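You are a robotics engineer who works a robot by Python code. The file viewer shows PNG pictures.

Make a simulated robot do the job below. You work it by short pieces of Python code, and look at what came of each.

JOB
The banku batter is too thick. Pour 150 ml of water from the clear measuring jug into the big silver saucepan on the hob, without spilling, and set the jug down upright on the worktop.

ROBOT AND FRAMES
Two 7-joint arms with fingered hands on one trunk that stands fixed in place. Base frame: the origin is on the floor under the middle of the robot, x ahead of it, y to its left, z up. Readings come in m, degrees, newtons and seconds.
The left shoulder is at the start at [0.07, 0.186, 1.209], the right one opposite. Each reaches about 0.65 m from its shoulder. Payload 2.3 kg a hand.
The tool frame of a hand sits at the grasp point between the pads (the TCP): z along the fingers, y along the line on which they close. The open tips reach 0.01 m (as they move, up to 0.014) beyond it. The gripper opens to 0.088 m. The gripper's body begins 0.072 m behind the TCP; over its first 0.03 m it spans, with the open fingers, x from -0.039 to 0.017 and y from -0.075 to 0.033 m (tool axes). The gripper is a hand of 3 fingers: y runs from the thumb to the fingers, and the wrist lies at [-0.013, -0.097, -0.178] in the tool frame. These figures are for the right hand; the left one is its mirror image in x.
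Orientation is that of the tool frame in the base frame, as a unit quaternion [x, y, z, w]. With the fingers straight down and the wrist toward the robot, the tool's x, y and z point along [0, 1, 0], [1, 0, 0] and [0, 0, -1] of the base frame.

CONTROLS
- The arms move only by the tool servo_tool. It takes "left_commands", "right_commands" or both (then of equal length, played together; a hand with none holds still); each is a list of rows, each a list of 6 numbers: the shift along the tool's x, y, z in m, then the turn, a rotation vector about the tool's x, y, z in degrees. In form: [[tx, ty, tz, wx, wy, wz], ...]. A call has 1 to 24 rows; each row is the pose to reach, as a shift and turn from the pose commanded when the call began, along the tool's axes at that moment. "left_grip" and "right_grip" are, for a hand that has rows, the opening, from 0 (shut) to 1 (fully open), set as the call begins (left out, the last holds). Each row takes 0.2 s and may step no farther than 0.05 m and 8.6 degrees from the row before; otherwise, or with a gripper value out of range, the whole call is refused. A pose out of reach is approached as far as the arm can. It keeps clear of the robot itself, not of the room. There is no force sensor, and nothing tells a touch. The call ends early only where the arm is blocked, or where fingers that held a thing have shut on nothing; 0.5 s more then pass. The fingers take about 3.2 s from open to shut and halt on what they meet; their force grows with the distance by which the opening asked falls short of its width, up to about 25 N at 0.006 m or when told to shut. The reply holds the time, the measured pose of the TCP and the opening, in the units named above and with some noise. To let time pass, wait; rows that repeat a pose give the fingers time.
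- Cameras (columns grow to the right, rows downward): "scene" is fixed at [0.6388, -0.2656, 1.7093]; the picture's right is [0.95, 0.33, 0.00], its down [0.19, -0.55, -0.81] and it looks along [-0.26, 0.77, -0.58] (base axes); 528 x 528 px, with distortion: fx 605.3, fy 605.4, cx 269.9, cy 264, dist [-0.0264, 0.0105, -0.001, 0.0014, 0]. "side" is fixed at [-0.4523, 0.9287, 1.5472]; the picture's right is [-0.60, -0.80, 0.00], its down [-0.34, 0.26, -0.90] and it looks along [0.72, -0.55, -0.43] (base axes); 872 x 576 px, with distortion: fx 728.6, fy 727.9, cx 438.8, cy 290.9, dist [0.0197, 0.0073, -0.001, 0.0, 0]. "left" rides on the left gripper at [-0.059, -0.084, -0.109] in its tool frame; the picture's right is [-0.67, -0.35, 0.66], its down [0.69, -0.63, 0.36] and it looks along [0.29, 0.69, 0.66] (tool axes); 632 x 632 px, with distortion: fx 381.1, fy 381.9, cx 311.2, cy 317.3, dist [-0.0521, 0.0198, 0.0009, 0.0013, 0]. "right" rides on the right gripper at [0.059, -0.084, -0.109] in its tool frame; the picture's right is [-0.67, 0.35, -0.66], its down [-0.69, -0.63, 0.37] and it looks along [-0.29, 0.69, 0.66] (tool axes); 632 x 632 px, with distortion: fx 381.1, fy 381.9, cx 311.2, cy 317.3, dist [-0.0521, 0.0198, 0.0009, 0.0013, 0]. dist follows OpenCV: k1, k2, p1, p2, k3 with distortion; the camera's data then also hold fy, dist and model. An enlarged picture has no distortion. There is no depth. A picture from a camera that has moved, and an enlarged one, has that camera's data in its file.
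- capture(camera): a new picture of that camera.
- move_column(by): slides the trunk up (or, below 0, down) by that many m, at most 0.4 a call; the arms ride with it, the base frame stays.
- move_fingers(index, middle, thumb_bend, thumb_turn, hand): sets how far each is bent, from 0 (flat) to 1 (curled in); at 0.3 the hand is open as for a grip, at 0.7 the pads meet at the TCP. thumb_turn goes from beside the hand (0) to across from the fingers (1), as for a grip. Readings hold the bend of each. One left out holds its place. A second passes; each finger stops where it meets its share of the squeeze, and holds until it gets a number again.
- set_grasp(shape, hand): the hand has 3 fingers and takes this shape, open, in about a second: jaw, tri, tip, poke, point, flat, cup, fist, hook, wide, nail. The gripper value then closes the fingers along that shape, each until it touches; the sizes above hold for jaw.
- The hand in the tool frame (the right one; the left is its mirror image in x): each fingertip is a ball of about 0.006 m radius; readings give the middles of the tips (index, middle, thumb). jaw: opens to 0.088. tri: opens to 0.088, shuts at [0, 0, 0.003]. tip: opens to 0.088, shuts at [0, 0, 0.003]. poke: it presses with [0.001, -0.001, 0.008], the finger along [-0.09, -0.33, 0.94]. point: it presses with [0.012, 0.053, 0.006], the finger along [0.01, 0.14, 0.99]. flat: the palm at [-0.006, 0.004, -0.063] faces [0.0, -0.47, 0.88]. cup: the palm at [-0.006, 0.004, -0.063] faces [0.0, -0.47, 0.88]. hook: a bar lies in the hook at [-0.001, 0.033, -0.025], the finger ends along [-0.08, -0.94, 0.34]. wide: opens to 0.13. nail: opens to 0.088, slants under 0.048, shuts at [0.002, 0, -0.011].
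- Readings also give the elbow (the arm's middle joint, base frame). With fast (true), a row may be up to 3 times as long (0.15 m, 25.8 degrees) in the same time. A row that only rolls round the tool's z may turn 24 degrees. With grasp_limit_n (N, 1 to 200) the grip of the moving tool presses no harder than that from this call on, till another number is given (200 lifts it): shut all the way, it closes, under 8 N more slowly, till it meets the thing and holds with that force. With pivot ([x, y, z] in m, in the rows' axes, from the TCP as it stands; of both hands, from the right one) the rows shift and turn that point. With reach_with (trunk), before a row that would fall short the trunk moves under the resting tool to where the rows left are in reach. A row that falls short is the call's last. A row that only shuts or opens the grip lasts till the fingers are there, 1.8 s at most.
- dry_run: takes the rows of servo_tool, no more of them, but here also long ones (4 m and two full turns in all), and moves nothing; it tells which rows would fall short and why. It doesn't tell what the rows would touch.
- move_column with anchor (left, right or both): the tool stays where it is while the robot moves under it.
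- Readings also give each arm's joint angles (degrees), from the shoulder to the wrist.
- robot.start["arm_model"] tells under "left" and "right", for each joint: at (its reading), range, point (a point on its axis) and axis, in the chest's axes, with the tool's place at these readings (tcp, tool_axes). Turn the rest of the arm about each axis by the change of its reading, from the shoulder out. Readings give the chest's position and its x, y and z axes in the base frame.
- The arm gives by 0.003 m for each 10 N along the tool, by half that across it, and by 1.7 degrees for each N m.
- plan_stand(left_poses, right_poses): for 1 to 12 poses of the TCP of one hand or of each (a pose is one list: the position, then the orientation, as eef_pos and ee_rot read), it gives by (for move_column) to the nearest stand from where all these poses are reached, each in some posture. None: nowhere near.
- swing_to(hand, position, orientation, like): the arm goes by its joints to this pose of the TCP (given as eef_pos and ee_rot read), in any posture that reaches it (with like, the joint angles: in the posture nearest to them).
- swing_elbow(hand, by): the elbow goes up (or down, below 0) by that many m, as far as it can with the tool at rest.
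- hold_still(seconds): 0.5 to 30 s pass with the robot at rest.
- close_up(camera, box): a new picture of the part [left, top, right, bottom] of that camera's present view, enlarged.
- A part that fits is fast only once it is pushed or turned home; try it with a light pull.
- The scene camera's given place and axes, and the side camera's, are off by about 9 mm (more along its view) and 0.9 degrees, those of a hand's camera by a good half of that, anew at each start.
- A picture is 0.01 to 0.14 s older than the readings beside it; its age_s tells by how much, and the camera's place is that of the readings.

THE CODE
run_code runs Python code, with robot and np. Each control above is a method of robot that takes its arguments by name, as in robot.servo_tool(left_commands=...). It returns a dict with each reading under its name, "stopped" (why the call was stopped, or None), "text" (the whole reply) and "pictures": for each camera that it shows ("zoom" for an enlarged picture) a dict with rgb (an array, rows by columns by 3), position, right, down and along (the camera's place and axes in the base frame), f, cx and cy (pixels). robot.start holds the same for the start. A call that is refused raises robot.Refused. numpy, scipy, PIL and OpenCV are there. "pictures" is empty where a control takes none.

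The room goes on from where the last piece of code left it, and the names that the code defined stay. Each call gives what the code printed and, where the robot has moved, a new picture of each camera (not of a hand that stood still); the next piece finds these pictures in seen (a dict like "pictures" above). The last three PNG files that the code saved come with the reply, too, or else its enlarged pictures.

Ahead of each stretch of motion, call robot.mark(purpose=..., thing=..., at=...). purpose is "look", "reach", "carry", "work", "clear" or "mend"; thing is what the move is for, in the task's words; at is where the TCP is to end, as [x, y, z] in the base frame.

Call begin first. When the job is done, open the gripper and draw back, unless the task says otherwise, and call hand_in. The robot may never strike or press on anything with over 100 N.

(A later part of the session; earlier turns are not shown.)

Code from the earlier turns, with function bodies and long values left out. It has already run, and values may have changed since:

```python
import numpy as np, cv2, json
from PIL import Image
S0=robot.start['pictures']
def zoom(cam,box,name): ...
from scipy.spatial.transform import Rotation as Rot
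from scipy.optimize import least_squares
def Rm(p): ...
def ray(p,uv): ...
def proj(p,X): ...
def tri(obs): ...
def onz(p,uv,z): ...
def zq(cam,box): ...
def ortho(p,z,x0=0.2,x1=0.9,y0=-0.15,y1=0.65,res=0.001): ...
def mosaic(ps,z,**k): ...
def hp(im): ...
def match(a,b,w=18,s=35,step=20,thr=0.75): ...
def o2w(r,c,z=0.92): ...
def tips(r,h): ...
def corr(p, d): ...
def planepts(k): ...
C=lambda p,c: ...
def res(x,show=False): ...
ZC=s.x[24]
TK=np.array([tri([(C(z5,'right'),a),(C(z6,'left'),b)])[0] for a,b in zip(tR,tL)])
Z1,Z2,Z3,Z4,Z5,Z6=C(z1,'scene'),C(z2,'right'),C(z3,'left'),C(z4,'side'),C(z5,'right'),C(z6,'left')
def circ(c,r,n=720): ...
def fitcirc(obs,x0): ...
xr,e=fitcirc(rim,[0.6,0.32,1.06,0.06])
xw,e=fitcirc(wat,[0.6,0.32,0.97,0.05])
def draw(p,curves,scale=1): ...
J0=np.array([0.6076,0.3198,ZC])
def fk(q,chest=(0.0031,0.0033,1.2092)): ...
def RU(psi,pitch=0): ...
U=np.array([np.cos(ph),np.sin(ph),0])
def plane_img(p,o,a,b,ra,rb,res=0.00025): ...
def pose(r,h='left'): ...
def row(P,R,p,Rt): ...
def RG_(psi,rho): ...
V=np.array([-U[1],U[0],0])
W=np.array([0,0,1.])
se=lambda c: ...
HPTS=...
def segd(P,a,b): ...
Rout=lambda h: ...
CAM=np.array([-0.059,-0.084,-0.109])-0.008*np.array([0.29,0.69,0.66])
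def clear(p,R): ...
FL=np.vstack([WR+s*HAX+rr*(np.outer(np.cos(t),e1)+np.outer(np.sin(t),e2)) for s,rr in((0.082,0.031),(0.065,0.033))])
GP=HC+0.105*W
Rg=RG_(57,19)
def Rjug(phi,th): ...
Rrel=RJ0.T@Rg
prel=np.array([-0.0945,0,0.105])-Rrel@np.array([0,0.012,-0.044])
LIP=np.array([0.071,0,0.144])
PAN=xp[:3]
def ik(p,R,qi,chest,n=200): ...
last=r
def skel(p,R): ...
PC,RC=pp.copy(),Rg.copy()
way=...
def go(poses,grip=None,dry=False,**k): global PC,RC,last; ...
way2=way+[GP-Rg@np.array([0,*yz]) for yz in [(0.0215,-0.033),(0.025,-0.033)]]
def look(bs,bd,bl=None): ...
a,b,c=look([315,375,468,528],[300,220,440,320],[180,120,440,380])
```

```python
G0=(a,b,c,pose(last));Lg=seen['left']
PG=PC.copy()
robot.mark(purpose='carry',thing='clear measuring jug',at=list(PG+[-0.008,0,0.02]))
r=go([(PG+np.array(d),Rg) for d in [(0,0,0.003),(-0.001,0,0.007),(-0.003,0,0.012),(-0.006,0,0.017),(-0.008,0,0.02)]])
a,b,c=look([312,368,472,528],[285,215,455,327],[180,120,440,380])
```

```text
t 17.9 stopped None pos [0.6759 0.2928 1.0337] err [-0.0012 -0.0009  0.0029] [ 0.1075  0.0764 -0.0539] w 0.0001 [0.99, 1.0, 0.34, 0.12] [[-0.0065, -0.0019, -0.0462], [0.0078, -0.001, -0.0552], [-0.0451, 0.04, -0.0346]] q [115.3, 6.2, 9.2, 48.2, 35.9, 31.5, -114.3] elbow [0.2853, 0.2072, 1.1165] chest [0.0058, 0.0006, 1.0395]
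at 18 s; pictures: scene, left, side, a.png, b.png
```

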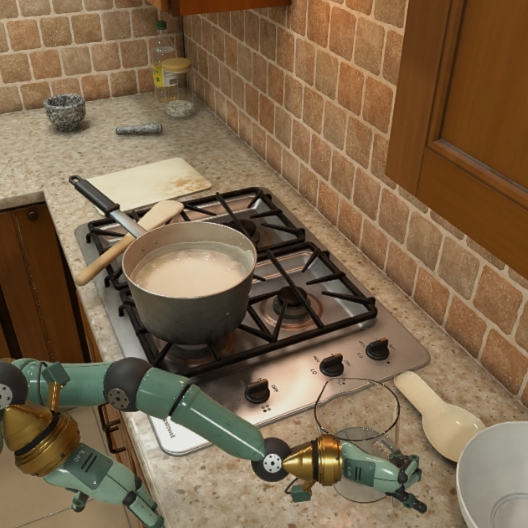

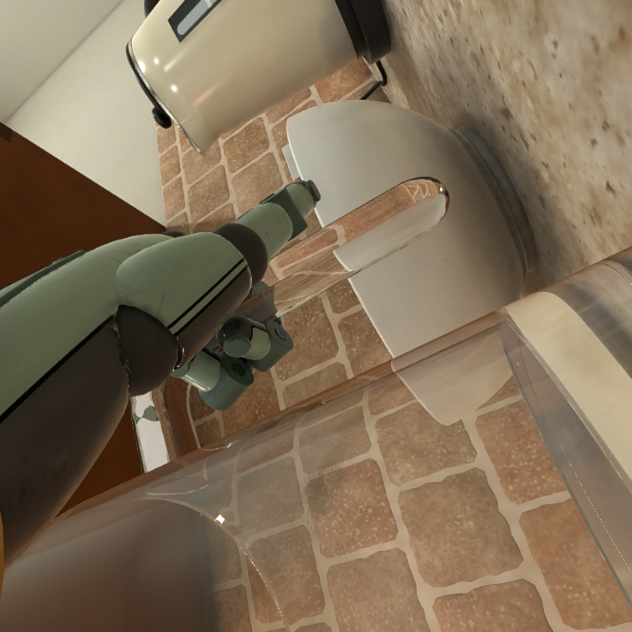

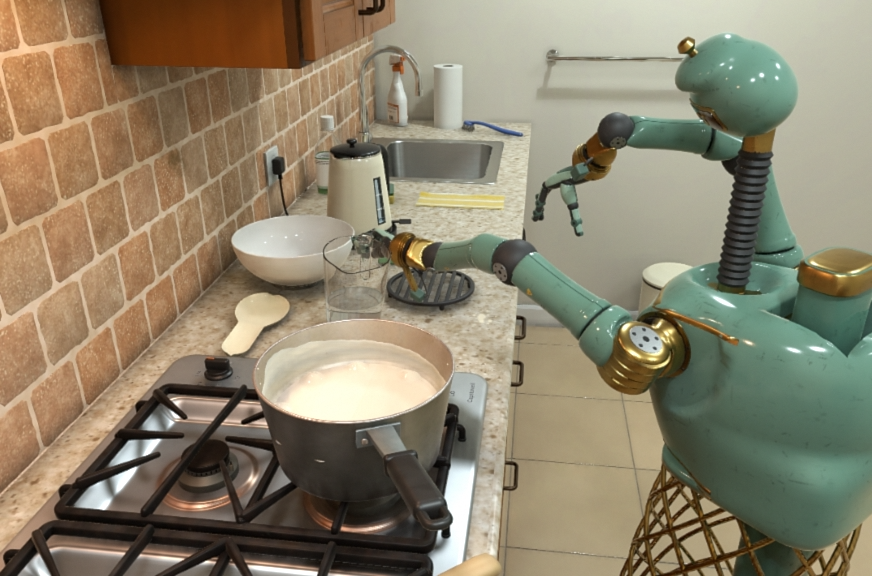

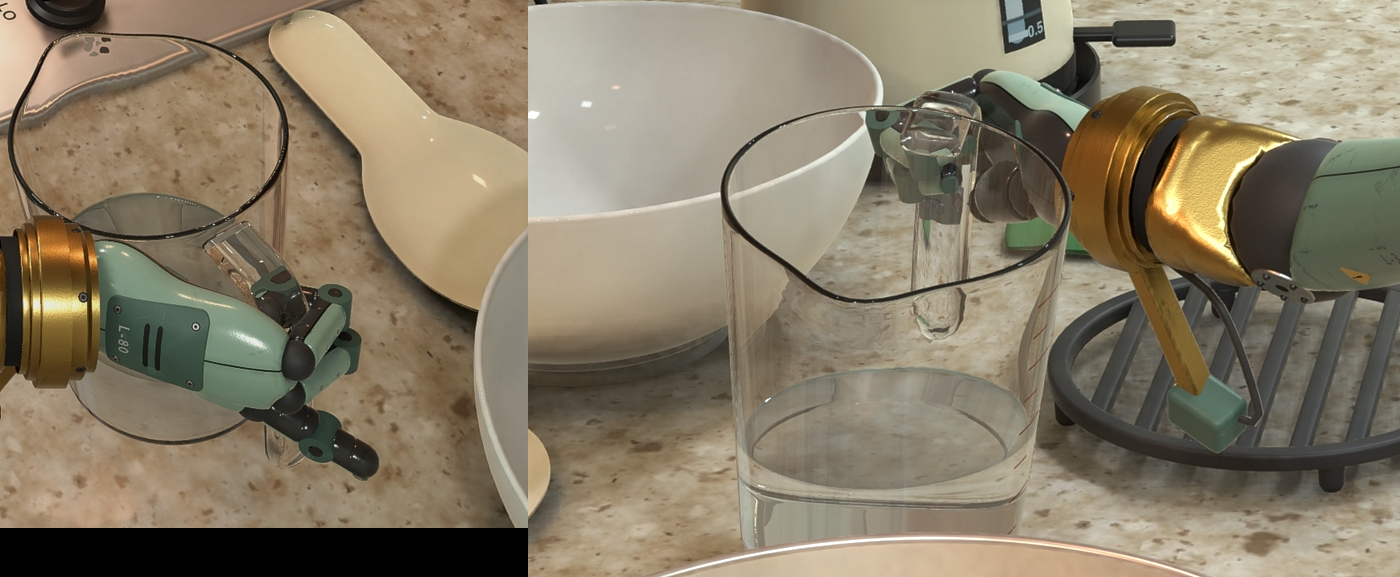

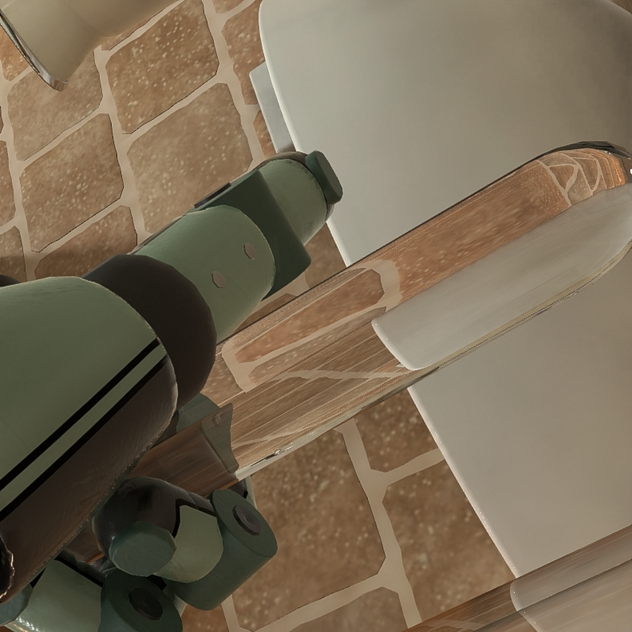

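```python
from scipy.ndimage import map_coordinates,gaussian_filter
G1=(a,b,c,pose(last))
HR=xr[2]-ZC
# spout outline on the rim plane, from the start pictures
sp=[(Z1,[(121,115),(134,91),(146,66),(156,53),(170,49),(190,50),(230,58),(270,65),(310,78)]),(Z3,[(90,385),(105,410),(130,433),(150,449),(168,455),(185,449),(205,433),(240,400),(275,367)]),(Z4,[(262,177),(300,196),(330,211),(360,218),(400,215),(450,205)])]
for p,uv in sp:
    X=onz(p,np.array(uv,float),np.full(len(uv),xr[2]))-np.r_[xr[:2],0]
    print(np.c_[np.degrees(np.arctan2(X@V,X@U)),1000*np.hypot(X[:,0],X[:,1])].round(1).tolist())
def rimpts(an,ext=0.0125,wd=17.,dz=0.0):
    g=np.exp(-(an/wd)**2);r=0.0584+ext*g;return np.c_[r*np.cos(np.radians(an)),r*np.sin(np.radians(an)),HR+dz*g]
def f(x):
    RJ=Rjug(x[3],0);Q=rimpts(np.linspace(-70,70,1500),*x[:3])@RJ.T+np.r_[xr[:2],ZC]
    return np.concatenate([[np.linalg.norm(proj(p,Q)-u,axis=1).min() for u in uv] for p,uv in sp])
s=least_squares(f,[0.0125,17,0.0005,135],x_scale=[.001,1,.001,1],diff_step=1e-3);print(s.x,s.fun.round(1));SP=s.x[:3]
```

```text
[[37.7, 58.7], [22.6, 60.6], [9.0, 67.2], [1.8, 71.2], [-4.0, 70.7], [-10.9, 67.3], [-26.0, 60.3], [-43.2, 58.9], [-61.1, 59.4]]
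[[-56.3, 58.2], [-40.0, 59.0], [-21.8, 62.2], [-10.3, 67.5], [-2.7, 70.6], [3.1, 69.8], [9.8, 66.1], [23.0, 60.2], [37.8, 58.1]]
[[-48.7, 59.2], [-27.4, 60.3], [-12.8, 66.3], [-3.0, 69.3], [7.6, 65.8], [22.5, 59.8]]
[  0.0122  18.0502   0.0005 134.2943] [0.3 0.2 0.2 1.2 0.3 1.2 0.3 0.5 1.5 0.6 1.1 1.  1.4 0.7 0.6 0.5 0.2 0.9 1.8 0.8 0.5 0.1 1.2 0.6]
at 18 s; pictures: none, as the robot has not moved
```

```python
from scipy.spatial import cKDTree
RIM=rimpts(np.linspace(-180,180,3000,endpoint=False),*SP)
def angs(RJ):
    w=RJ[:,2];v=RJ[:,1];uh=np.cross(v,W);uh/=np.linalg.norm(uh)
    return np.degrees([np.arctan2(uh[1],uh[0]),np.arctan2(-RJ[2,0],RJ[2,2]),np.arcsin(v[2])])
def fitpts(obs,pj,RJ):
    c0=np.array([0,0,HR])
    def un(x):
        R=Rot.from_rotvec(x[3:]).as_matrix()@RJ;return pj+RJ@c0+x[:3]-R@c0,R
    def f(x):
        p_,R=un(x);Q=RIM@R.T+p_;o=[]
        for p,uv in obs:
            q=proj(p,Q);uv=np.array(uv,float);_,i=cKDTree(q).query(uv);tg=q[(i+1)%len(q)]-q[i-1];tg/=np.linalg.norm(tg,axis=1)[:,None]
            d=uv-q[i];o.append(d[:,0]*tg[:,1]-d[:,1]*tg[:,0])
        return np.concatenate(o)
    s=least_squares(f,np.zeros(6),loss='soft_l1',x_scale=[.001]*3+[.02]*3);return *un(s.x),np.median(np.abs(s.fun))
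def ridge(p,Q,w):
    g=gaussian_filter(p['rgb'].astype(float).mean(2),1.3);q=proj(p,Q);tg=np.roll(q,-1,0)-np.roll(q,1,0);tg/=np.linalg.norm(tg,axis=1)[:,None];n=tg[:,::-1]*[1,-1]
    s=np.arange(-w-6,w+6.1,0.25);o=[]
    for u,m in zip(q[::12],n[::12]):
        L=u+np.outer(s,m)
        if L.min()<0 or L[:,0].max()>g.shape[1]-1 or L[:,1].max()>g.shape[0]-1: continue
        v=map_coordinates(g,[L[:,1],L[:,0]],order=1);k=np.minimum(v[:-48],v[48:])-v[24:-24];sc=(v[:-48]+v[48:])/2-v[24:-24];i=np.argmax(np.where(k>18,sc,-1))
        if k[i]>18: o.append(L[24+i])
    return np.array(o)
def fitjug(ps,pj,RJ,ws=(12,5,3)):
    for w in ws:
        obs=[(p,ridge(p,RIM@RJ.T+pj,w)) for p in ps];obs=[o for o in obs if len(o[1])>3];pj,RJ,e=fitpts(obs,pj,RJ)
    print('jug base',pj,'heading,tilt,side',angs(RJ),'lip',pj+RJ@LIP,'res',round(e,2),[len(o[1]) for o in obs]);return pj,RJ
LIP=np.array([0.0706,0,HR+0.0005])
BOT=circ([0,0,0],0.047,60)
def showjug(ps,pj,RJ,name='c.png',extra=[]):
    ims=[draw(p,[(RIM[::40]@RJ.T+pj,(0,255,0)),(BOT@RJ.T+pj,(0,255,255))]+extra) for p in ps];h=max(i.shape[0] for i in ims)
    Image.fromarray(np.hstack([np.pad(i,((0,h-i.shape[0]),(0,0),(0,0))) for i in ims])).save(name)
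pjs,RJs=fitjug([Z1,Z4],np.r_[xr[:2],ZC],Rjug(134.3,0))
fitjug([Z1,Z2,Z3,Z4],np.r_[xr[:2],ZC],Rjug(134.3,0))
pj0,RJ0=fitjug(G0[:2],pjs+[-0.002,0,0],RJs)
pj1,RJ1,e=fitpts([(a,[(12,135),(30,85),(55,40),(90,33),(180,37),(250,70),(286,135),(265,195),(200,232),(110,234),(40,200)]),(b,[(197,190),(225,140),(300,112),(500,140),(539,205),(500,262),(400,292),(335,300),(270,272)])],pj0+[-0.017,-0.003,0.01],Rjug(145,3))
pj1,RJ1=fitjug([a,b],pj1,RJ1);showjug([a,b],pj1,RJ1)
print('lowest',(BOT@RJ1.T+pj1)[:,2].min()-ZC,(BOT@RJ1.T+pj1)[:,2].max()-ZC)
for (pj,RJ),(P,R) in (((pj0,RJ0),G0[3]),((pj1,RJ1),G1[3])):
    F=(FL@R.T+P-pj)@RJ;cm=(R@CAM+P-pj)@RJ
    print('flange gap',(np.hypot(F[:,0],F[:,1])-Rout(F[:,2])).min(),'cam',np.hypot(*cm[:2])-Rout(cm[2]),cm,'handle in tool',[(pj+RJ@np.array([-0.0945,0,h])-P)@R for h in (0.07,0.1,0.115)],'u in tool',RJ[:,0]@R)
```

```text
jug base [0.6087 0.3202 0.9176] heading,tilt,side [133.9637   0.053   -0.1863] lip [0.5593 0.3708 1.0617] res 0.53 [235, 197]
jug base [0.6085 0.3208 0.9174] heading,tilt,side [134.8864  -0.0713  -0.2238] lip [0.5585 0.3703 1.0618] res 0.51 [236, 175, 246, 194]
jug base [0.6063 0.3202 0.9178] heading,tilt,side [131.2143   0.2391  -0.3177] lip [0.5588 0.3732 1.0618] res 0.54 [243, 183]
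jug base [0.6072 0.316  0.9262] heading,tilt,side [135.6316   7.8234  -7.5249] lip [0.531  0.3661 1.0584] res 0.58 [224, 205]
lowest -0.0001760014158789236 0.017487800569589096
flange gap 0.011312599930625111 cam 0.05329940486306819 [-0.0363  0.0989  0.0368] handle in tool [array([-0.0342,  0.0008, -0.041 ]), array([-0.0057,  0.0082, -0.0471]), array([ 0.0085,  0.0119, -0.0501])] u in tool [ 0.2929 -0.9259  0.2387]
flange gap 0.0018545341355503328 cam 0.04943414912847928 [-0.0262  0.0996  0.0595] handle in tool [array([-0.036 ,  0.0019, -0.0388]), array([-0.0075,  0.0048, -0.0477]), array([ 0.0067,  0.0063, -0.0521])] u in tool [ 0.1627 -0.9643  0.2092]
at 18 s; pictures: c.png
```

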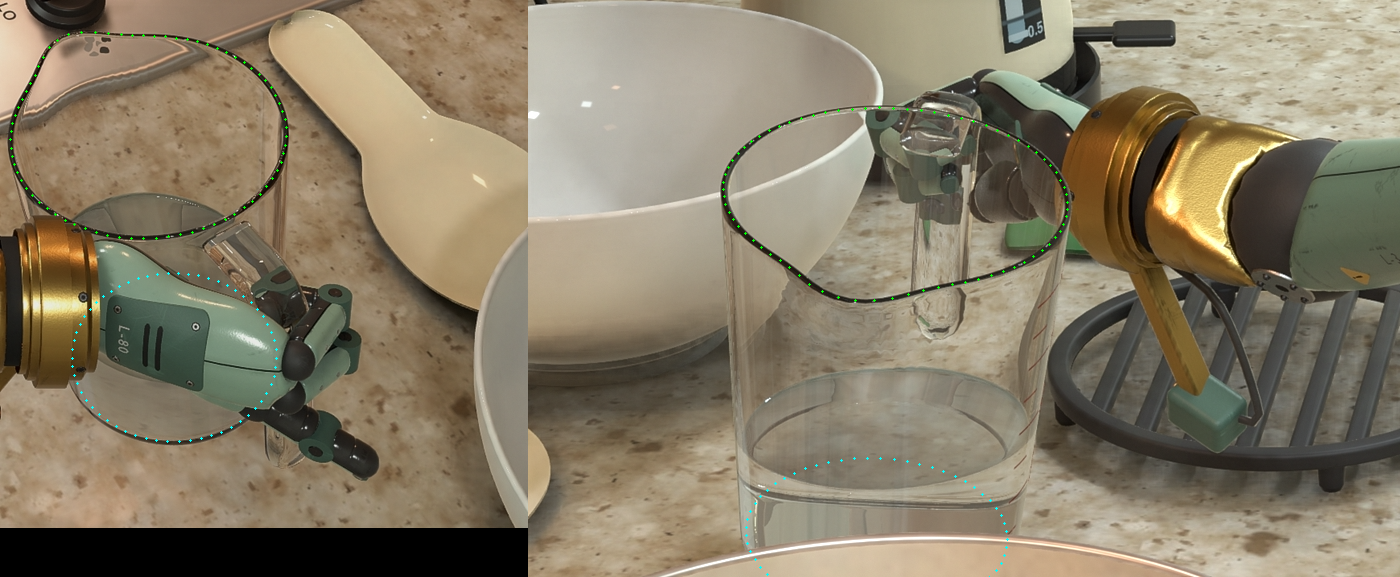

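```python
a2,b2,c2=look([365,430,435,500],[350,225,410,265],[130,230,330,430])
HP_J=(HPTS-J0)@np.c_[U,V,W]
showjug([a2,c2],pj1,RJ1,extra=[(HP_J[::9]@RJ1.T+pj1,(255,0,0))])
```

```text
at 18 s; pictures: a.png, b.png, c.png
```

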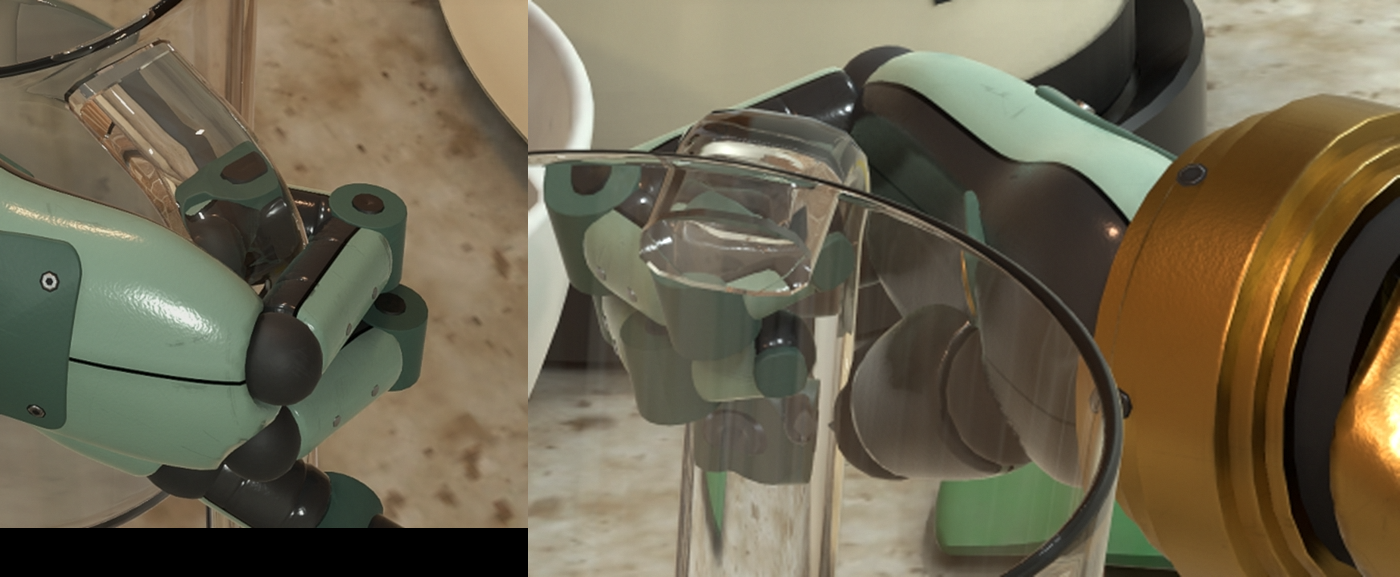

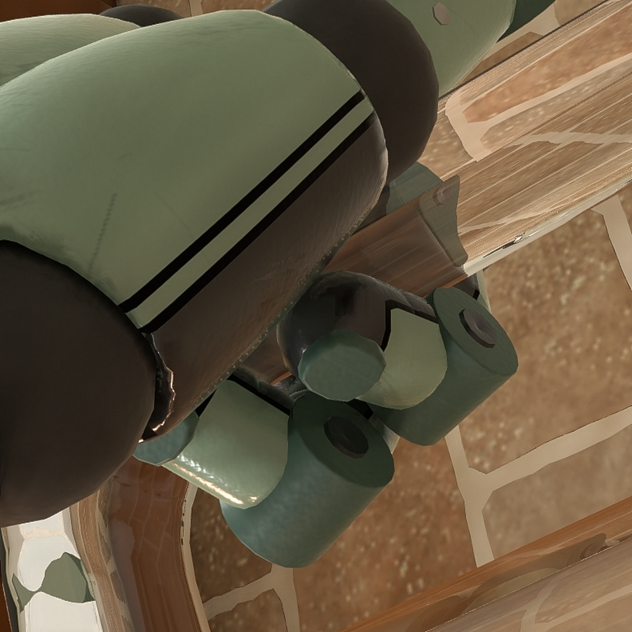

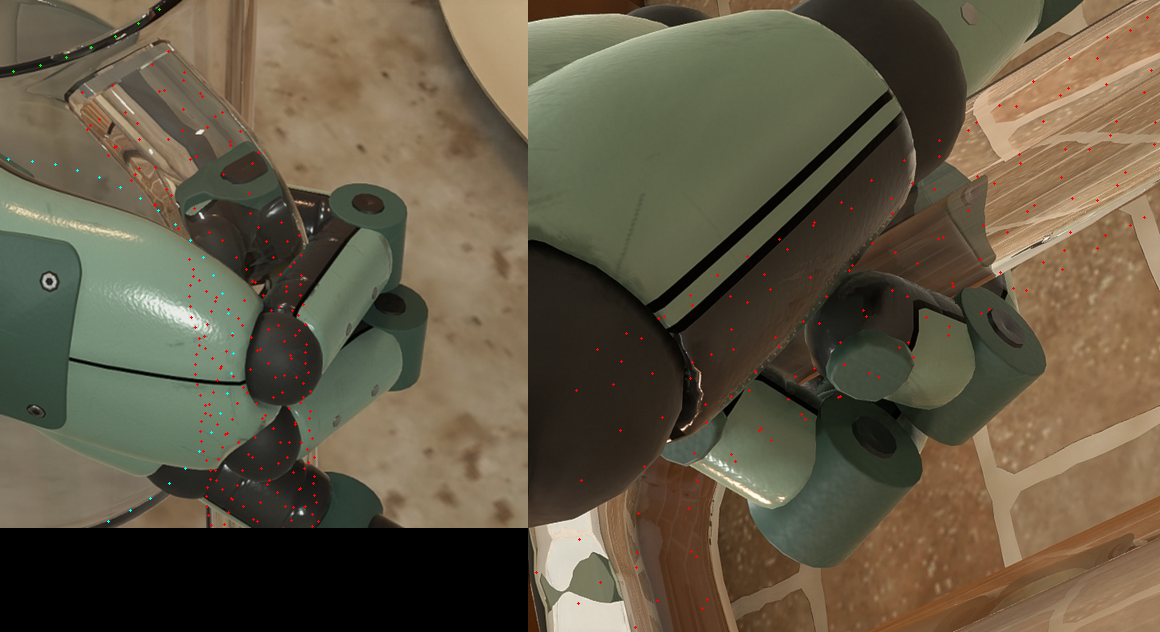

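```python
def setrel(pj,RJ):
    global Rrel,prel
    P,R=pose(last)
    # the jug as it would be at the commanded pose
    Rrel=RJ.T@R;prel=(P-pj)@RJ
def tool(pj,RJ): return pj+RJ@prel,RJ@Rrel
def slerp(A,B,s): return Rot.from_rotvec(s*Rot.from_matrix(B@A.T).as_rotvec()).as_matrix()@A
setrel(pj1,RJ1)
HG=np.array([-0.0945,0,0.105])
RJt=Rjug(136,0);hp_=pj1+RJ1@HG+[-0.012,0,0.022]
pt,Rt=tool(hp_-RJt@HG,RJt)
ss=[0.07,0.2,0.38,0.58,0.77,0.92,1.0]
poses=[(PC+(pt-PC)*np.array([s*s,s*s,s]),slerp(RC,Rt,s)) for s in ss]
print(go(poses,dry=True))
robot.mark(purpose='carry',thing='clear measuring jug',at=list(pt))
r=go(poses)
def jugnow():
    P,R=pose(last);RJ=R@Rrel.T;return P-RJ@prel,RJ
def jbox(cam,pj,RJ,m=8):
    X=np.vstack([RIM[::50],BOT,HP_J[::50]])@RJ.T+pj;uv=proj(C(S0[cam],cam),X);lo=uv.min(0)-m;hi=uv.max(0)+m
    h,w=S0[cam]['rgb'].shape[:2]
    return [int(max(lo[0],0)),int(max(lo[1],0)),int(min(hi[0],w)),int(min(hi[1],h))]
pj,RJ=jugnow();print(pj,angs(RJ))
a,b,c=look(jbox('scene',pj,RJ,15),jbox('side',pj,RJ,15),[130,150,460,480])
showjug([a,b],pj,RJ)
```

```text
every row is in reach
left fingertips at the last pose, as now bent (base frame): [[0.636, 0.254, 1.06], [0.633, 0.251, 1.075], [0.675, 0.231, 1.024]]
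t 20.3 stopped None pos [0.6621 0.294  1.0512] err [ 0.0008  0.0009 -0.0005] [-0.0604 -0.1015 -0.095 ] w 0.0001 [1.0, 1.0, 0.34, 0.11] [[-0.0056, -0.002, -0.0495], [0.0076, -0.002, -0.0566], [-0.0431, 0.0415, -0.0363]] q [123.4, 4.8, 6.8, 49.7, 69.4, 23.3, -147.7] elbow [0.2723, 0.2055, 1.1475] chest [0.0069, 0.0017, 1.0399]
[0.5743 0.3161 0.9584] [135.9051   0.1149  -0.0271]
at 20 s; pictures: scene, left, side, a.png, b.png, c.png
```

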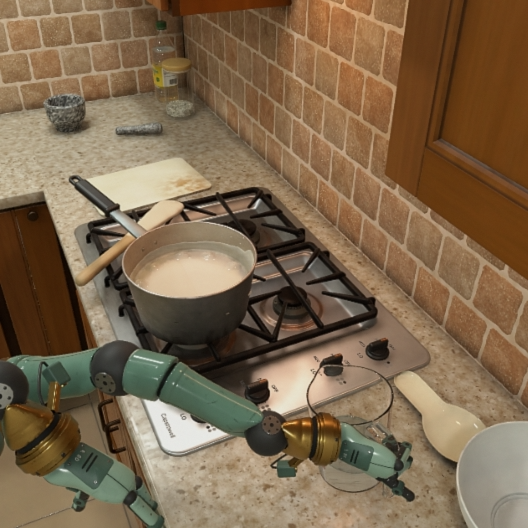

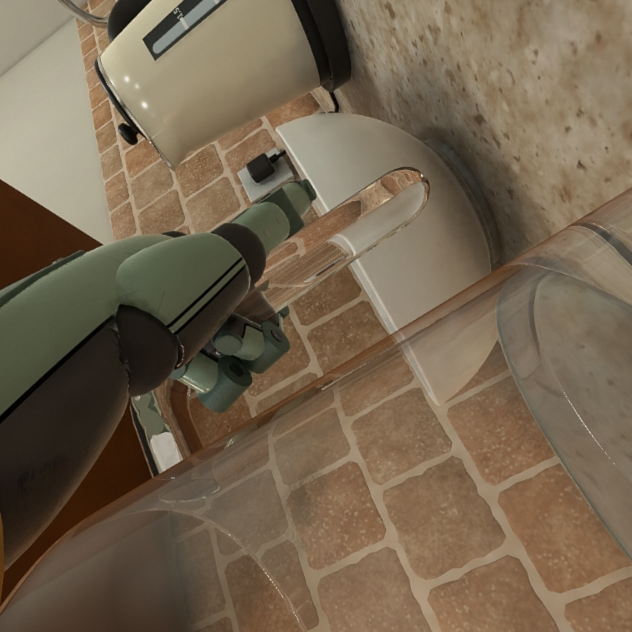

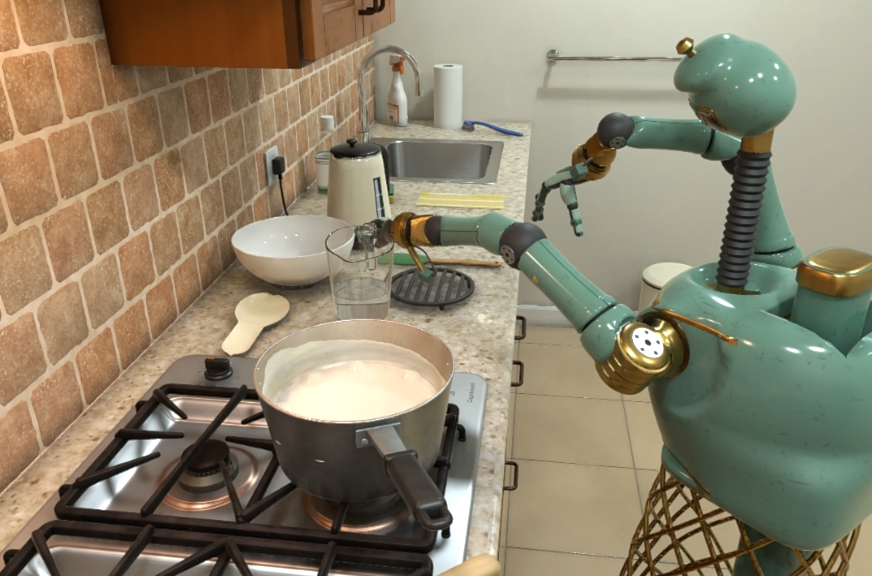

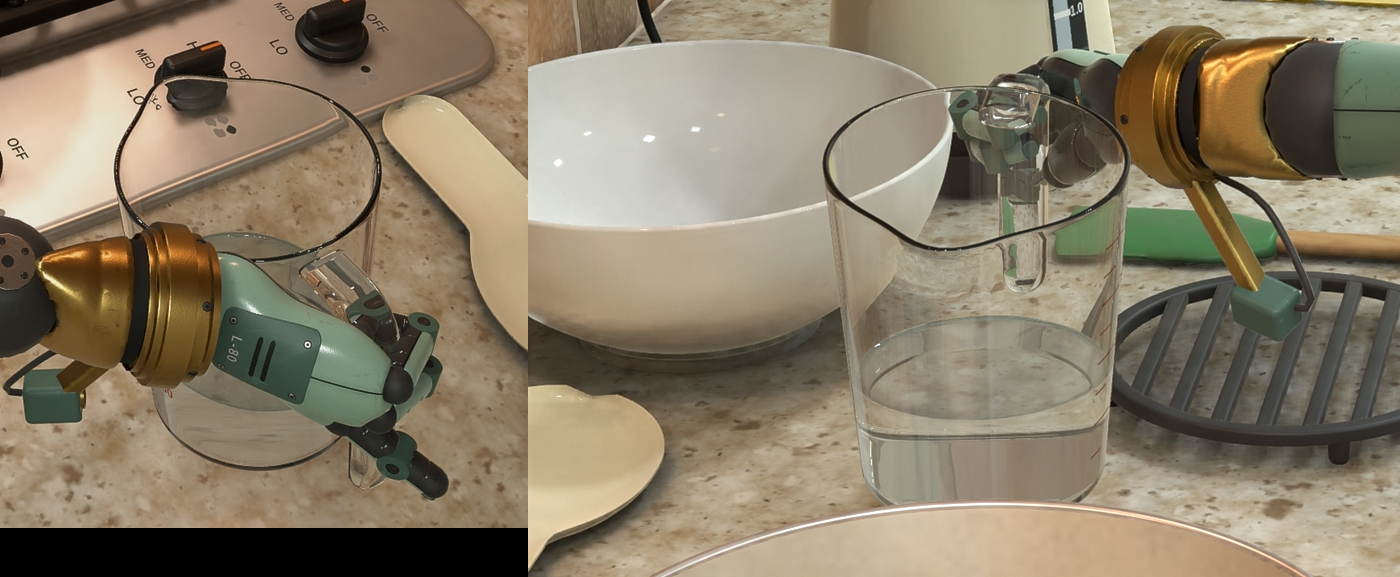

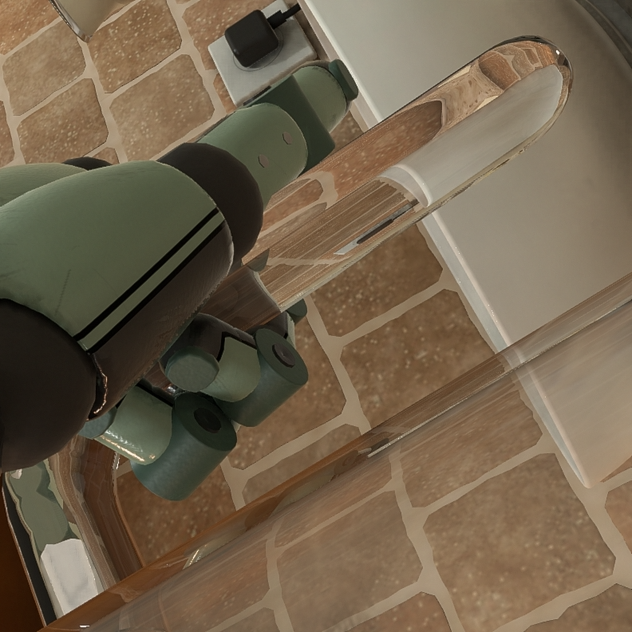

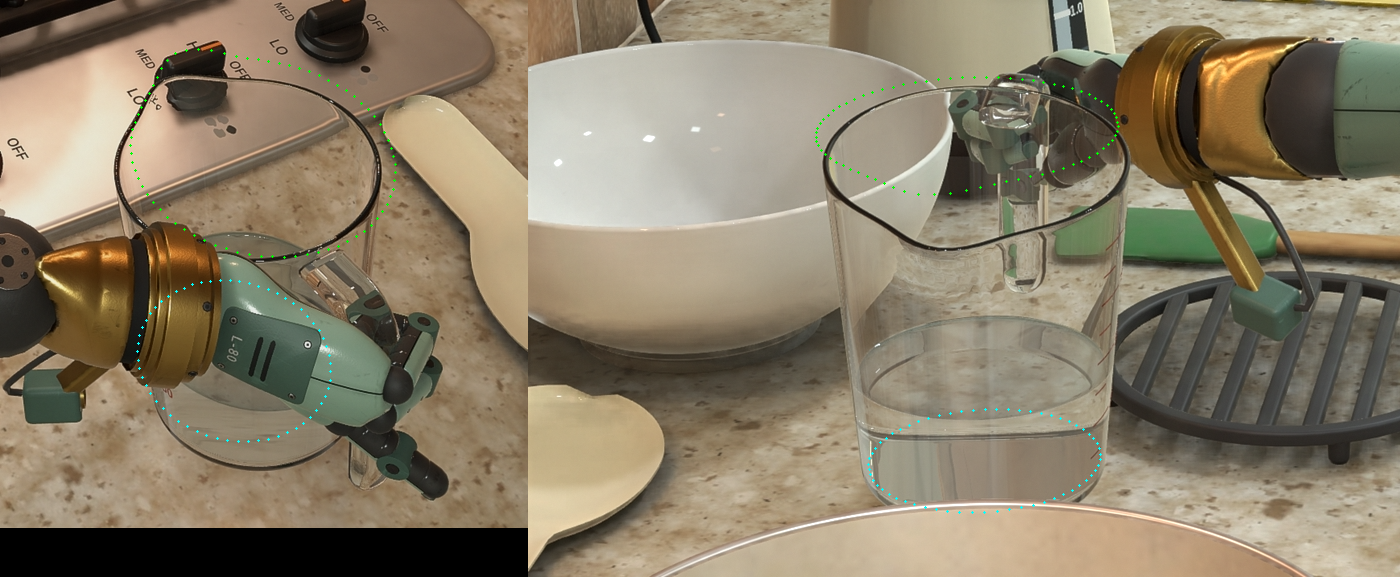

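```python
G2=(a,b,c,pose(last));L2=seen['left']
pj2,RJ2,e=fitpts([(a,[(117,172),(130,125),(152,88),(180,77),(280,81),(345,110),(380,172),(360,222),(300,254),(135,217)]),(b,[(298,162),(325,118),(390,92),(560,113),(599,170),(570,210),(480,238),(410,248),(350,220)])],pj+[0.01,-0.01,-0.01],Rjug(138,7))
pj2,RJ2=fitjug([a,b],pj2,RJ2);showjug([a,b],pj2,RJ2)
def rep(pj,RJ):
    P,R=pose(last);F=(FL@R.T+P-pj)@RJ;cm=(R@CAM+P-pj)@RJ
    print('lowest',(BOT@RJ.T+pj)[:,2].min()-ZC,'flange gap',(np.hypot(F[:,0],F[:,1])-Rout(F[:,2])).min(),'cam',np.hypot(*cm[:2])-Rout(cm[2]),cm,'\nhandle in tool',[(pj+RJ@np.array([-0.0945,0,h])-P)@R for h in (0.07,0.1,0.115)],'u,w in tool',RJ[:,0]@R,RJ[:,2]@R)
rep(pj2,RJ2)
```

```text
jug base [0.5878 0.3101 0.9493] heading,tilt,side [135.7738   7.5175  -3.7193] lip [0.518  0.3659 1.0828] res 0.5 [204, 196]
lowest 0.02485203299593486 flange gap 0.00014625614664485337 cam 0.04798788536838648 [-0.0222  0.1     0.073 ] 
handle in tool [array([-0.0347,  0.0059, -0.0407]), array([-0.0063,  0.0046, -0.0504]), array([ 0.0078,  0.0039, -0.0553])] u,w in tool [ 0.0419 -0.9659  0.2554] [ 0.9447 -0.0449 -0.3248]
at 20 s; pictures: c.png
```

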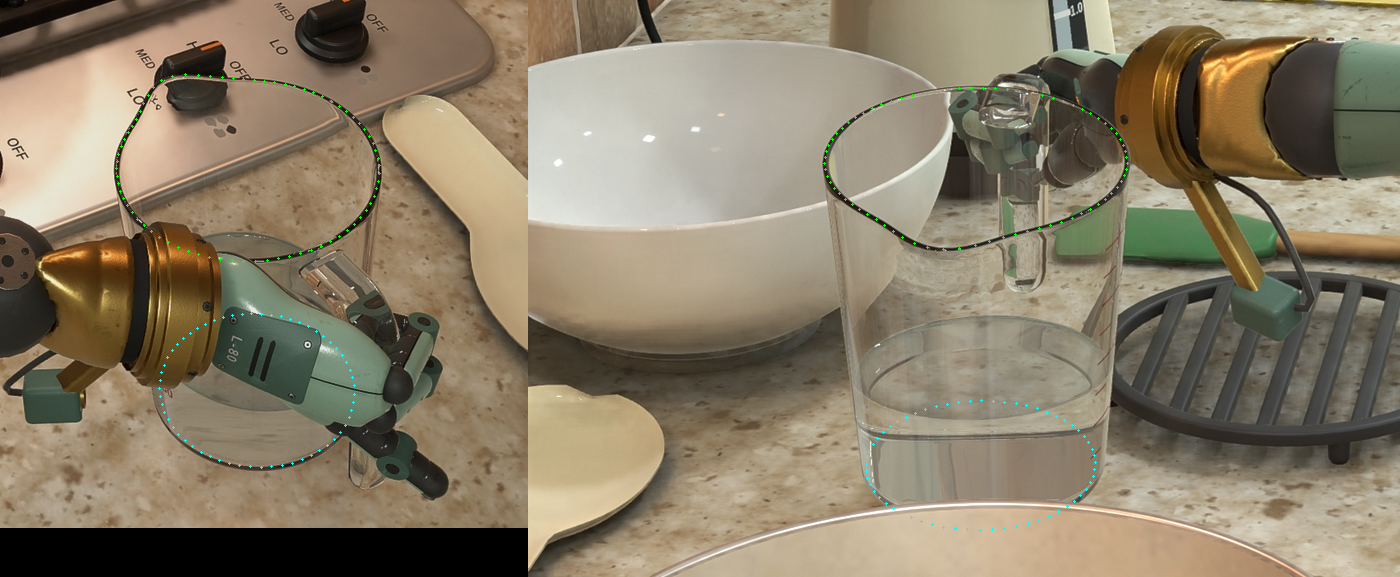

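```python
hs=(TK[0::2,2]+TK[1::2,2])/2-ZC;vs=np.arange(1000,0,-125)
rt=np.hypot(*(TK[:,:2]-xr[:2]).T);print('outer',np.polyfit(TK[:,2]-ZC,rt,1))
def Vh(h,r0,k,hf): return 1e6*np.pi*((r0+k*h)**3-(r0+k*hf)**3)/(3*k)
s=least_squares(lambda x:Vh(hs,*x)-vs,[0.048,0.066,0.003],x_scale=[.001,.01,.001]);print(s.x,s.fun);r0_,k_,hf_=s.x
g=0.001
xs,ys,zs=np.meshgrid(np.arange(-0.06+g/2,0.072,g),np.arange(-0.06+g/2,0.06,g),np.arange(hf_+g/2,HR+0.001,g),indexing='ij')
an=np.degrees(np.arctan2(ys,xs));rr=np.hypot(xs,ys)
def rin(an,h,sp=True): return r0_+k_*h+(SP[0]*np.exp(-(an/SP[1])**2)*np.clip((h-(HR-0.03))/0.03,0,1)**2 if sp else 0)
m=rr<rin(an,zs);VOX=np.c_[xs[m],ys[m],zs[m]];del xs,ys,zs,an,rr
aa=np.arange(-90,90.1,0.5)
def lipring(sp=True):
    r=rin(aa,HR,sp)*np.ones(len(aa));return np.c_[r*np.cos(np.radians(aa)),r*np.sin(np.radians(aa)),np.full(len(aa),HR+0.001)]
def vol(RJ,lev): return np.clip((lev-VOX@RJ[2])/g+0.5,0,1).sum()*g**3*1e6
def keep(RJ,sp=True,head=0): return vol(RJ,(lipring(sp)@RJ[2]).min()+head)
for th in range(48,76,2): print(th,round(keep(Rjug(0,th))),round(keep(Rjug(0,th),True,0.002)),round(keep(Rjug(0,th),False)))
setrel(pj2,RJ2)
qn=np.array(last['left_joint angles'])
for cz in (1.14,1.19):
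  for phi in (155,170,180):
    q=qn.copy();print('chest',cz,'phi',phi);chx=np.array([0.005,0.002,cz])
    u=Rjug(phi,0)[:,0]
    for th,back,z in ((15,0.17,1.18),(35,0.11,1.16),(50,0.055,1.135),(66,0.055,1.125)):
        RJ=Rjug(phi,th);lip=np.r_[PAN[:2],z]-back*u;pj=lip-RJ@LIP
        q,e=ik(*tool(pj,RJ),q,chx);P=fk(q,chx)[2];print(th,q.round(0),round(e,4),P[3],P[5])
```

```text
outer [0.0678 0.0498]
[0.0481 0.0651 0.0032] [-0.1348 -0.2248  1.3013 -1.3374 -0.024   1.0723 -0.9828  0.3303]
48 531 558 655
50 485 513 616
52 436 464 574
54 388 415 530
56 341 368 484
58 296 322 438
60 254 278 393
62 214 236 350
64 177 198 308
66 143 162 268
68 111 128 230
70 83 98 194
72 58 72 161
74 37 48 129
chest 1.14 phi 155
15 [ 147.   24.   -3.   84.   46.   35. -122.] 0.0 [0.203  0.2784 1.3036] [0.3983 0.3067 1.2247]
35 [ 170.   42.   -6.  102.   23.   46. -106.] 0.0 [0.1242 0.3397 1.3019] [0.3251 0.3408 1.2329]
50 [170.  16. -42. 115.  -9.  49. -33.] 0.0 [0.1256 0.2624 1.3495] [0.2561 0.373  1.2234]
66 [170.  13. -49. 117. -13.  58. -12.] 0.0 [0.1239 0.2548 1.3525] [0.2323 0.3841 1.2234]
chest 1.14 phi 170
15 [ 124.   26.   -0.   41.   81.   33. -155.] 0.0 [0.2546 0.2846 1.2367] [0.4525 0.3609 1.2247]
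35 [ 152.   32.  -10.   79.   38.   41. -103.] 0.0 [0.1812 0.3109 1.298 ] [0.373  0.3749 1.2329]
50 [170.  32. -27. 101.  17.  50. -72.] 0.0 [0.124  0.3157 1.3217] [0.2979 0.3881 1.2235]
66 [170.  24. -38. 106.  11.  56. -42.] 0.0 [0.1244 0.2907 1.3371] [0.2721 0.3927 1.2234]
chest 1.14 phi 180
15 [ 110.   30.    7.   16.   92.   36. -169.] 0.1158 [0.2669 0.2969 1.1862] [0.4516 0.3975 1.2156]
35 [ 139.   30.  -15.   59.   56.   37. -111.] 0.0 [0.2164 0.3037 1.2732] [0.3993 0.4041 1.2329]
50 [163.  35. -22.  90.  29.  53. -82.] 0.0 [0.1446 0.3248 1.3072] [0.3231 0.404  1.2235]
66 [170.  35. -28.  97.  21.  61. -63.] 0.0 [0.1228 0.3244 1.3156] [0.2968 0.404  1.2234]
chest 1.19 phi 155
15 [ 141.   27.   -1.   87.   35.   42. -112.] 0.0 [0.2169 0.2895 1.334 ] [0.3983 0.3067 1.2247]
35 [163.  45.  -7. 106.  13.  53. -97.] 0.0 [0.139  0.3505 1.3348] [0.3251 0.3408 1.2329]
50 [170.  29. -37. 118.  -9.  59. -47.] 0.0 [0.1228 0.3096 1.3763] [0.2561 0.373  1.2235]
66 [170.  25. -45. 121. -13.  68. -24.] 0.0 [0.1218 0.2986 1.3834] [0.2323 0.3841 1.2234]
chest 1.19 phi 170
15 [ 120.   26.   -3.   48.   68.   34. -136.] 0.0 [0.26   0.2859 1.2742] [0.4525 0.3609 1.2247]
35 [146.  36.  -9.  84.  29.  48. -93.] 0.0 [0.1917 0.3219 1.3302] [0.373  0.3749 1.2329]
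50 [170.  47. -21. 105.  10.  61. -79.] 0.0 [0.1189 0.3582 1.3338] [0.2979 0.3881 1.2235]
66 [170.  37. -33. 110.   6.  68. -49.] 0.0 [0.1207 0.3323 1.3596] [0.2721 0.3927 1.2234]
chest 1.19 phi 180
15 [ 100.   30.    8.   10.   92.   35. -168.] 0.0798 [0.2723 0.2961 1.2023] [0.457  0.3996 1.2202]
35 [ -66.  -14.   28.    2.  113.  113. -172.] 4.3131 [-0.138   0.1212  1.1188] [-0.3222  0.0789  1.0218]
50 [ -66.   -1.  -19.    2.   66.   82. -172.] 4.3179 [-0.1469  0.1881  1.1165] [-0.3343  0.1785  1.0168]
66 [ -66.   -6.   27.    2.  113.   92. -172.] 3.9957 [-0.1439  0.1498  1.1164] [-0.3314  0.1339  1.0178]
at 20 s; pictures: none, as the robot has not moved
```

```python
def cone_hit(o,d,r0,k,first=True):
    A=d[0]**2+d[1]**2-(k*d[2])**2;rr=r0+k*o[2];B=2*(o[0]*d[0]+o[1]*d[1]-k*d[2]*rr);Cc=o[0]**2+o[1]**2-rr**2
    D=B*B-4*A*Cc
    if D<0: return None
    t=(-B+(-1 if first else 1)*np.sqrt(D))/(2*A);return o+t*d
def refr(d,n,eta):
    ci=-d@n;return eta*d+(eta*ci-np.sqrt(max(1-eta*eta*(1-ci*ci),0)))*n
def jray(p,uv,pj,RJ,tw=0.0016):
    o=(p['position']-pj)@RJ;d=ray(p,uv)@RJ
    X=cone_hit(o,d,r0_+tw,k_)
    if X is None or X[2]>HR: return o,d,False
    nn=lambda X:(lambda n:n/np.linalg.norm(n))(np.r_[X[:2]/np.hypot(*X[:2]),-k_])
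    d1=refr(d,nn(X),1/1.49);Y=cone_hit(X,d1,r0_,k_)
    if Y is None: return o,d,True
    return Y,refr(d1,nn(Y),1.49),True
def edges(p,Q,w=7,thr=1.5,step=8):
    im=p['rgb'].astype(float);g=gaussian_filter(im[...,0]*1.5-0.5*im[...,2],1.0);q=proj(p,Q);tg=np.roll(q,-1,0)-np.roll(q,1,0);tg/=np.linalg.norm(tg,axis=1)[:,None];n=tg[:,::-1]*[1,-1]
    n*=np.sign(((q-q.mean(0))*n).sum(1))[:,None];s=np.arange(-w,w+.1,0.25);o=[]
    for u,m,t_ in zip(q[::step],n[::step],tg[::step]):
        L=u+np.outer(s,m)
        if L.min()<4 or L[:,0].max()>g.shape[1]-5 or L[:,1].max()>g.shape[0]-5: continue
        v=np.mean([map_coordinates(g,[L[:,1]+j*t_[1],L[:,0]+j*t_[0]],order=1) for j in range(-3,4)],0);dv=np.gradient(gaussian_filter(v,2))*4;i=np.argmax(dv)
        if dv[i]>thr and 0<i<len(s)-1: o.append(L[i])
    return np.array(o)
pjS,RJS=fitjug([Z1,Z2,Z3,Z4],np.r_[xr[:2],ZC],Rjug(134.3,0))
pjS=np.r_[(pjS+RJS@[0,0,HR])[:2],ZC];RJS=Rjug(135,0)
ims=[]
for nm,p in (('scene',Z1),('side',Z4),('right',Z5),('left',Z6)):
    E=edges(p,circ(xw[:3],xw[3]),thr=2.5);rs=[jray(p,u,pjS,RJS) for u in E]
    def f(x): return np.array([np.hypot(*((o+d*(x[0]-o[2])/d[2])[:2]-x[2]*np.array([-d[1],d[0]])))-x[1] for o,d,_ in rs])*1000
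    s=least_squares(f,[0.048,0.051,0],loss='cauchy',f_scale=0.2,x_scale=.001);print(nm,s.x,len(E),np.median(np.abs(s.fun)),Vh(s.x[0],r0_,k_,hf_))
    im=p['rgb'].copy()
    for u,e in zip(E,s.fun): cv2.circle(im,(int(round(u[0])),int(round(u[1]))),1,(0,255,0) if abs(e)<0.5 else (255,0,0),-1)
    ims.append(np.pad(im,((0,632-im.shape[0]),(0,0),(0,0))))
Image.fromarray(np.hstack(ims[:2])).save('a.png');Image.fromarray(np.hstack(ims[2:])).save('b.png')
```

```text
jug base [0.6085 0.3208 0.9174] heading,tilt,side [134.8864  -0.0713  -0.2238] lip [0.5585 0.3703 1.0618] res 0.51 [236, 175, 246, 194]
scene [0.0482 0.051  0.0004] 89 0.12542194772192927 350.35810423156903
side [ 0.0482  0.0505 -0.0005] 90 0.17776372039007837 349.7899012430178
right [0.0476 0.0509 0.0005] 61 0.15222996339660233 344.6791168633055
left [ 0.0473  0.0507 -0.0002] 82 0.16942064919137773 342.93290464443527
at 20 s; pictures: a.png, b.png
```

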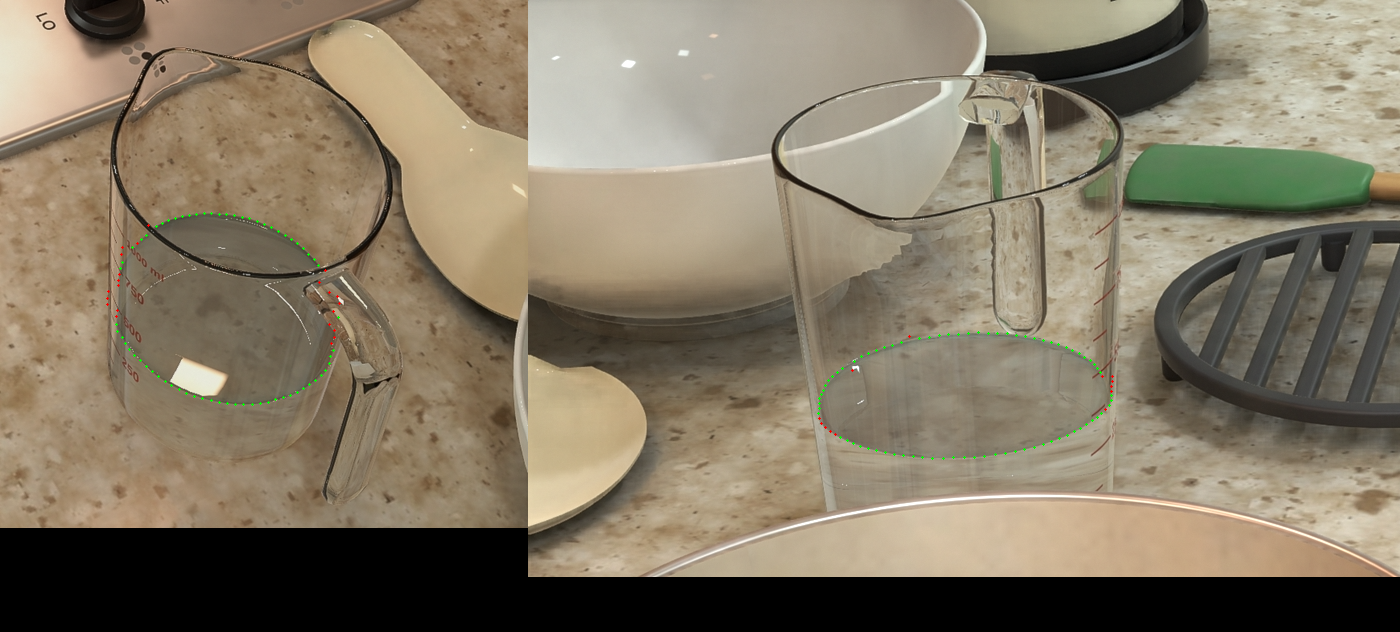

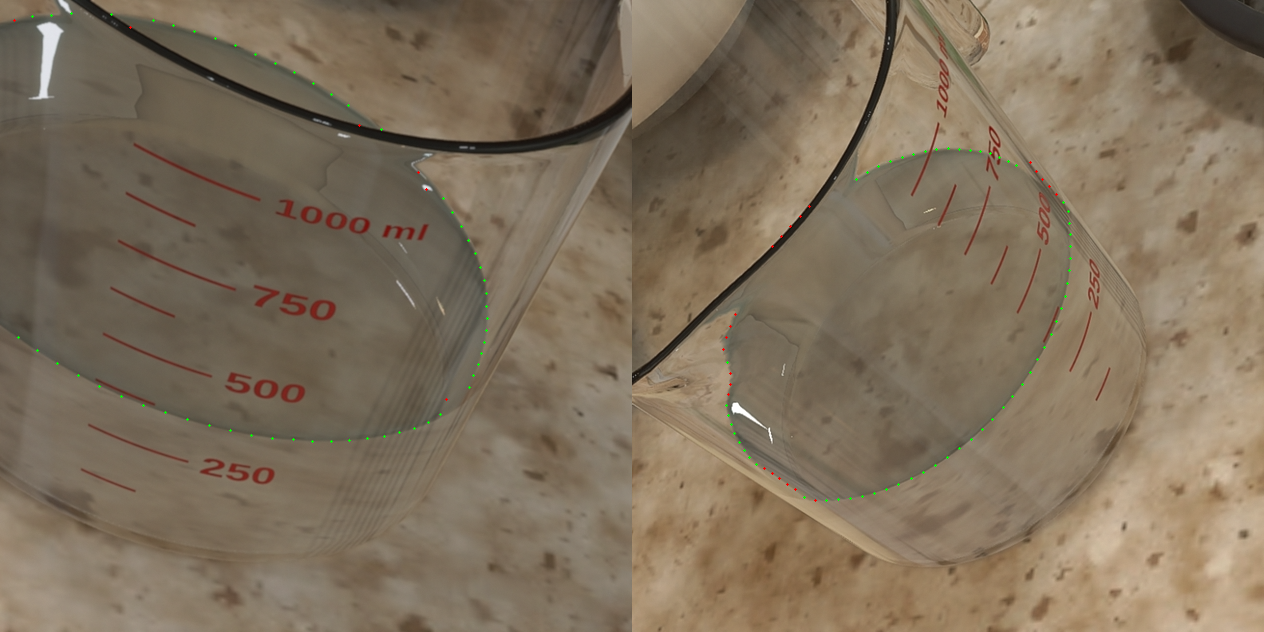

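```python
robot.mark(purpose='carry',thing='clear measuring jug',at=list(PC+[0,0,0.12]))
r=robot.move_column(by=0.12);last=r;print(r['text'][:520])
PC=PC+[0,0,0.12];print(pose(r)[0]-PC)
pj,RJ=jugnow()
a,b,c=look(jbox('scene',pj,RJ,12),jbox('side',pj,RJ,12),[130,150,460,480])
pj3,RJ3=fitjug([a,b],pj,RJ);rep(pj3,RJ3);showjug([a,b],pj3,RJ3);G3=(a,b,c,pose(last))
```

```text
t: 22.4
left_eef_pos: [0.6627, 0.2939, 1.1696]
left_ee_rot: [0.681, 0.429, 0.531, -0.262]
left_gripper_width: 0.0001
left_shape: hook
left_bend: [1.0, 1.0, 0.34, 0.11]
left_fingertips: [[-0.0056, -0.002, -0.0495], [0.0085, -0.0028, -0.0561], [-0.0431, 0.0415, -0.0363]]
left_joint angles: [123.4, 5.3, 7.9, 49.8, 68.6, 23.8, -148.0]
left_elbow: [0.273, 0.2017, 1.2621]
right_eef_pos: [0.3798, 0.0309, 1.2319]
right_ee_rot: [0.707, 0.707, -0.002, 0.0]
right_gripper_width: 0.0878
right_shape: jaw
right_bend: [0.3, 0.3, 0
[ 0.0014  0.0008 -0.0021]
jug base [0.5888 0.3103 1.0672] heading,tilt,side [136.1846   7.8716  -3.8801] lip [0.5179 0.3659 1.2001] res 0.7 [137, 191]
lowest 0.14249834550389073 flange gap 0.0003243328894480396 cam 0.04823335081479039 [-0.0219  0.1004  0.074 ] 
handle in tool [array([-0.0344,  0.0059, -0.0398]), array([-0.0061,  0.0043, -0.0496]), array([ 0.008 ,  0.0036, -0.0546])] u,w in tool [ 0.0354 -0.9675  0.2506] [ 0.943  -0.0507 -0.3289]
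at 22 s; pictures: scene, right, left, side, a.png, b.png, c.png
```

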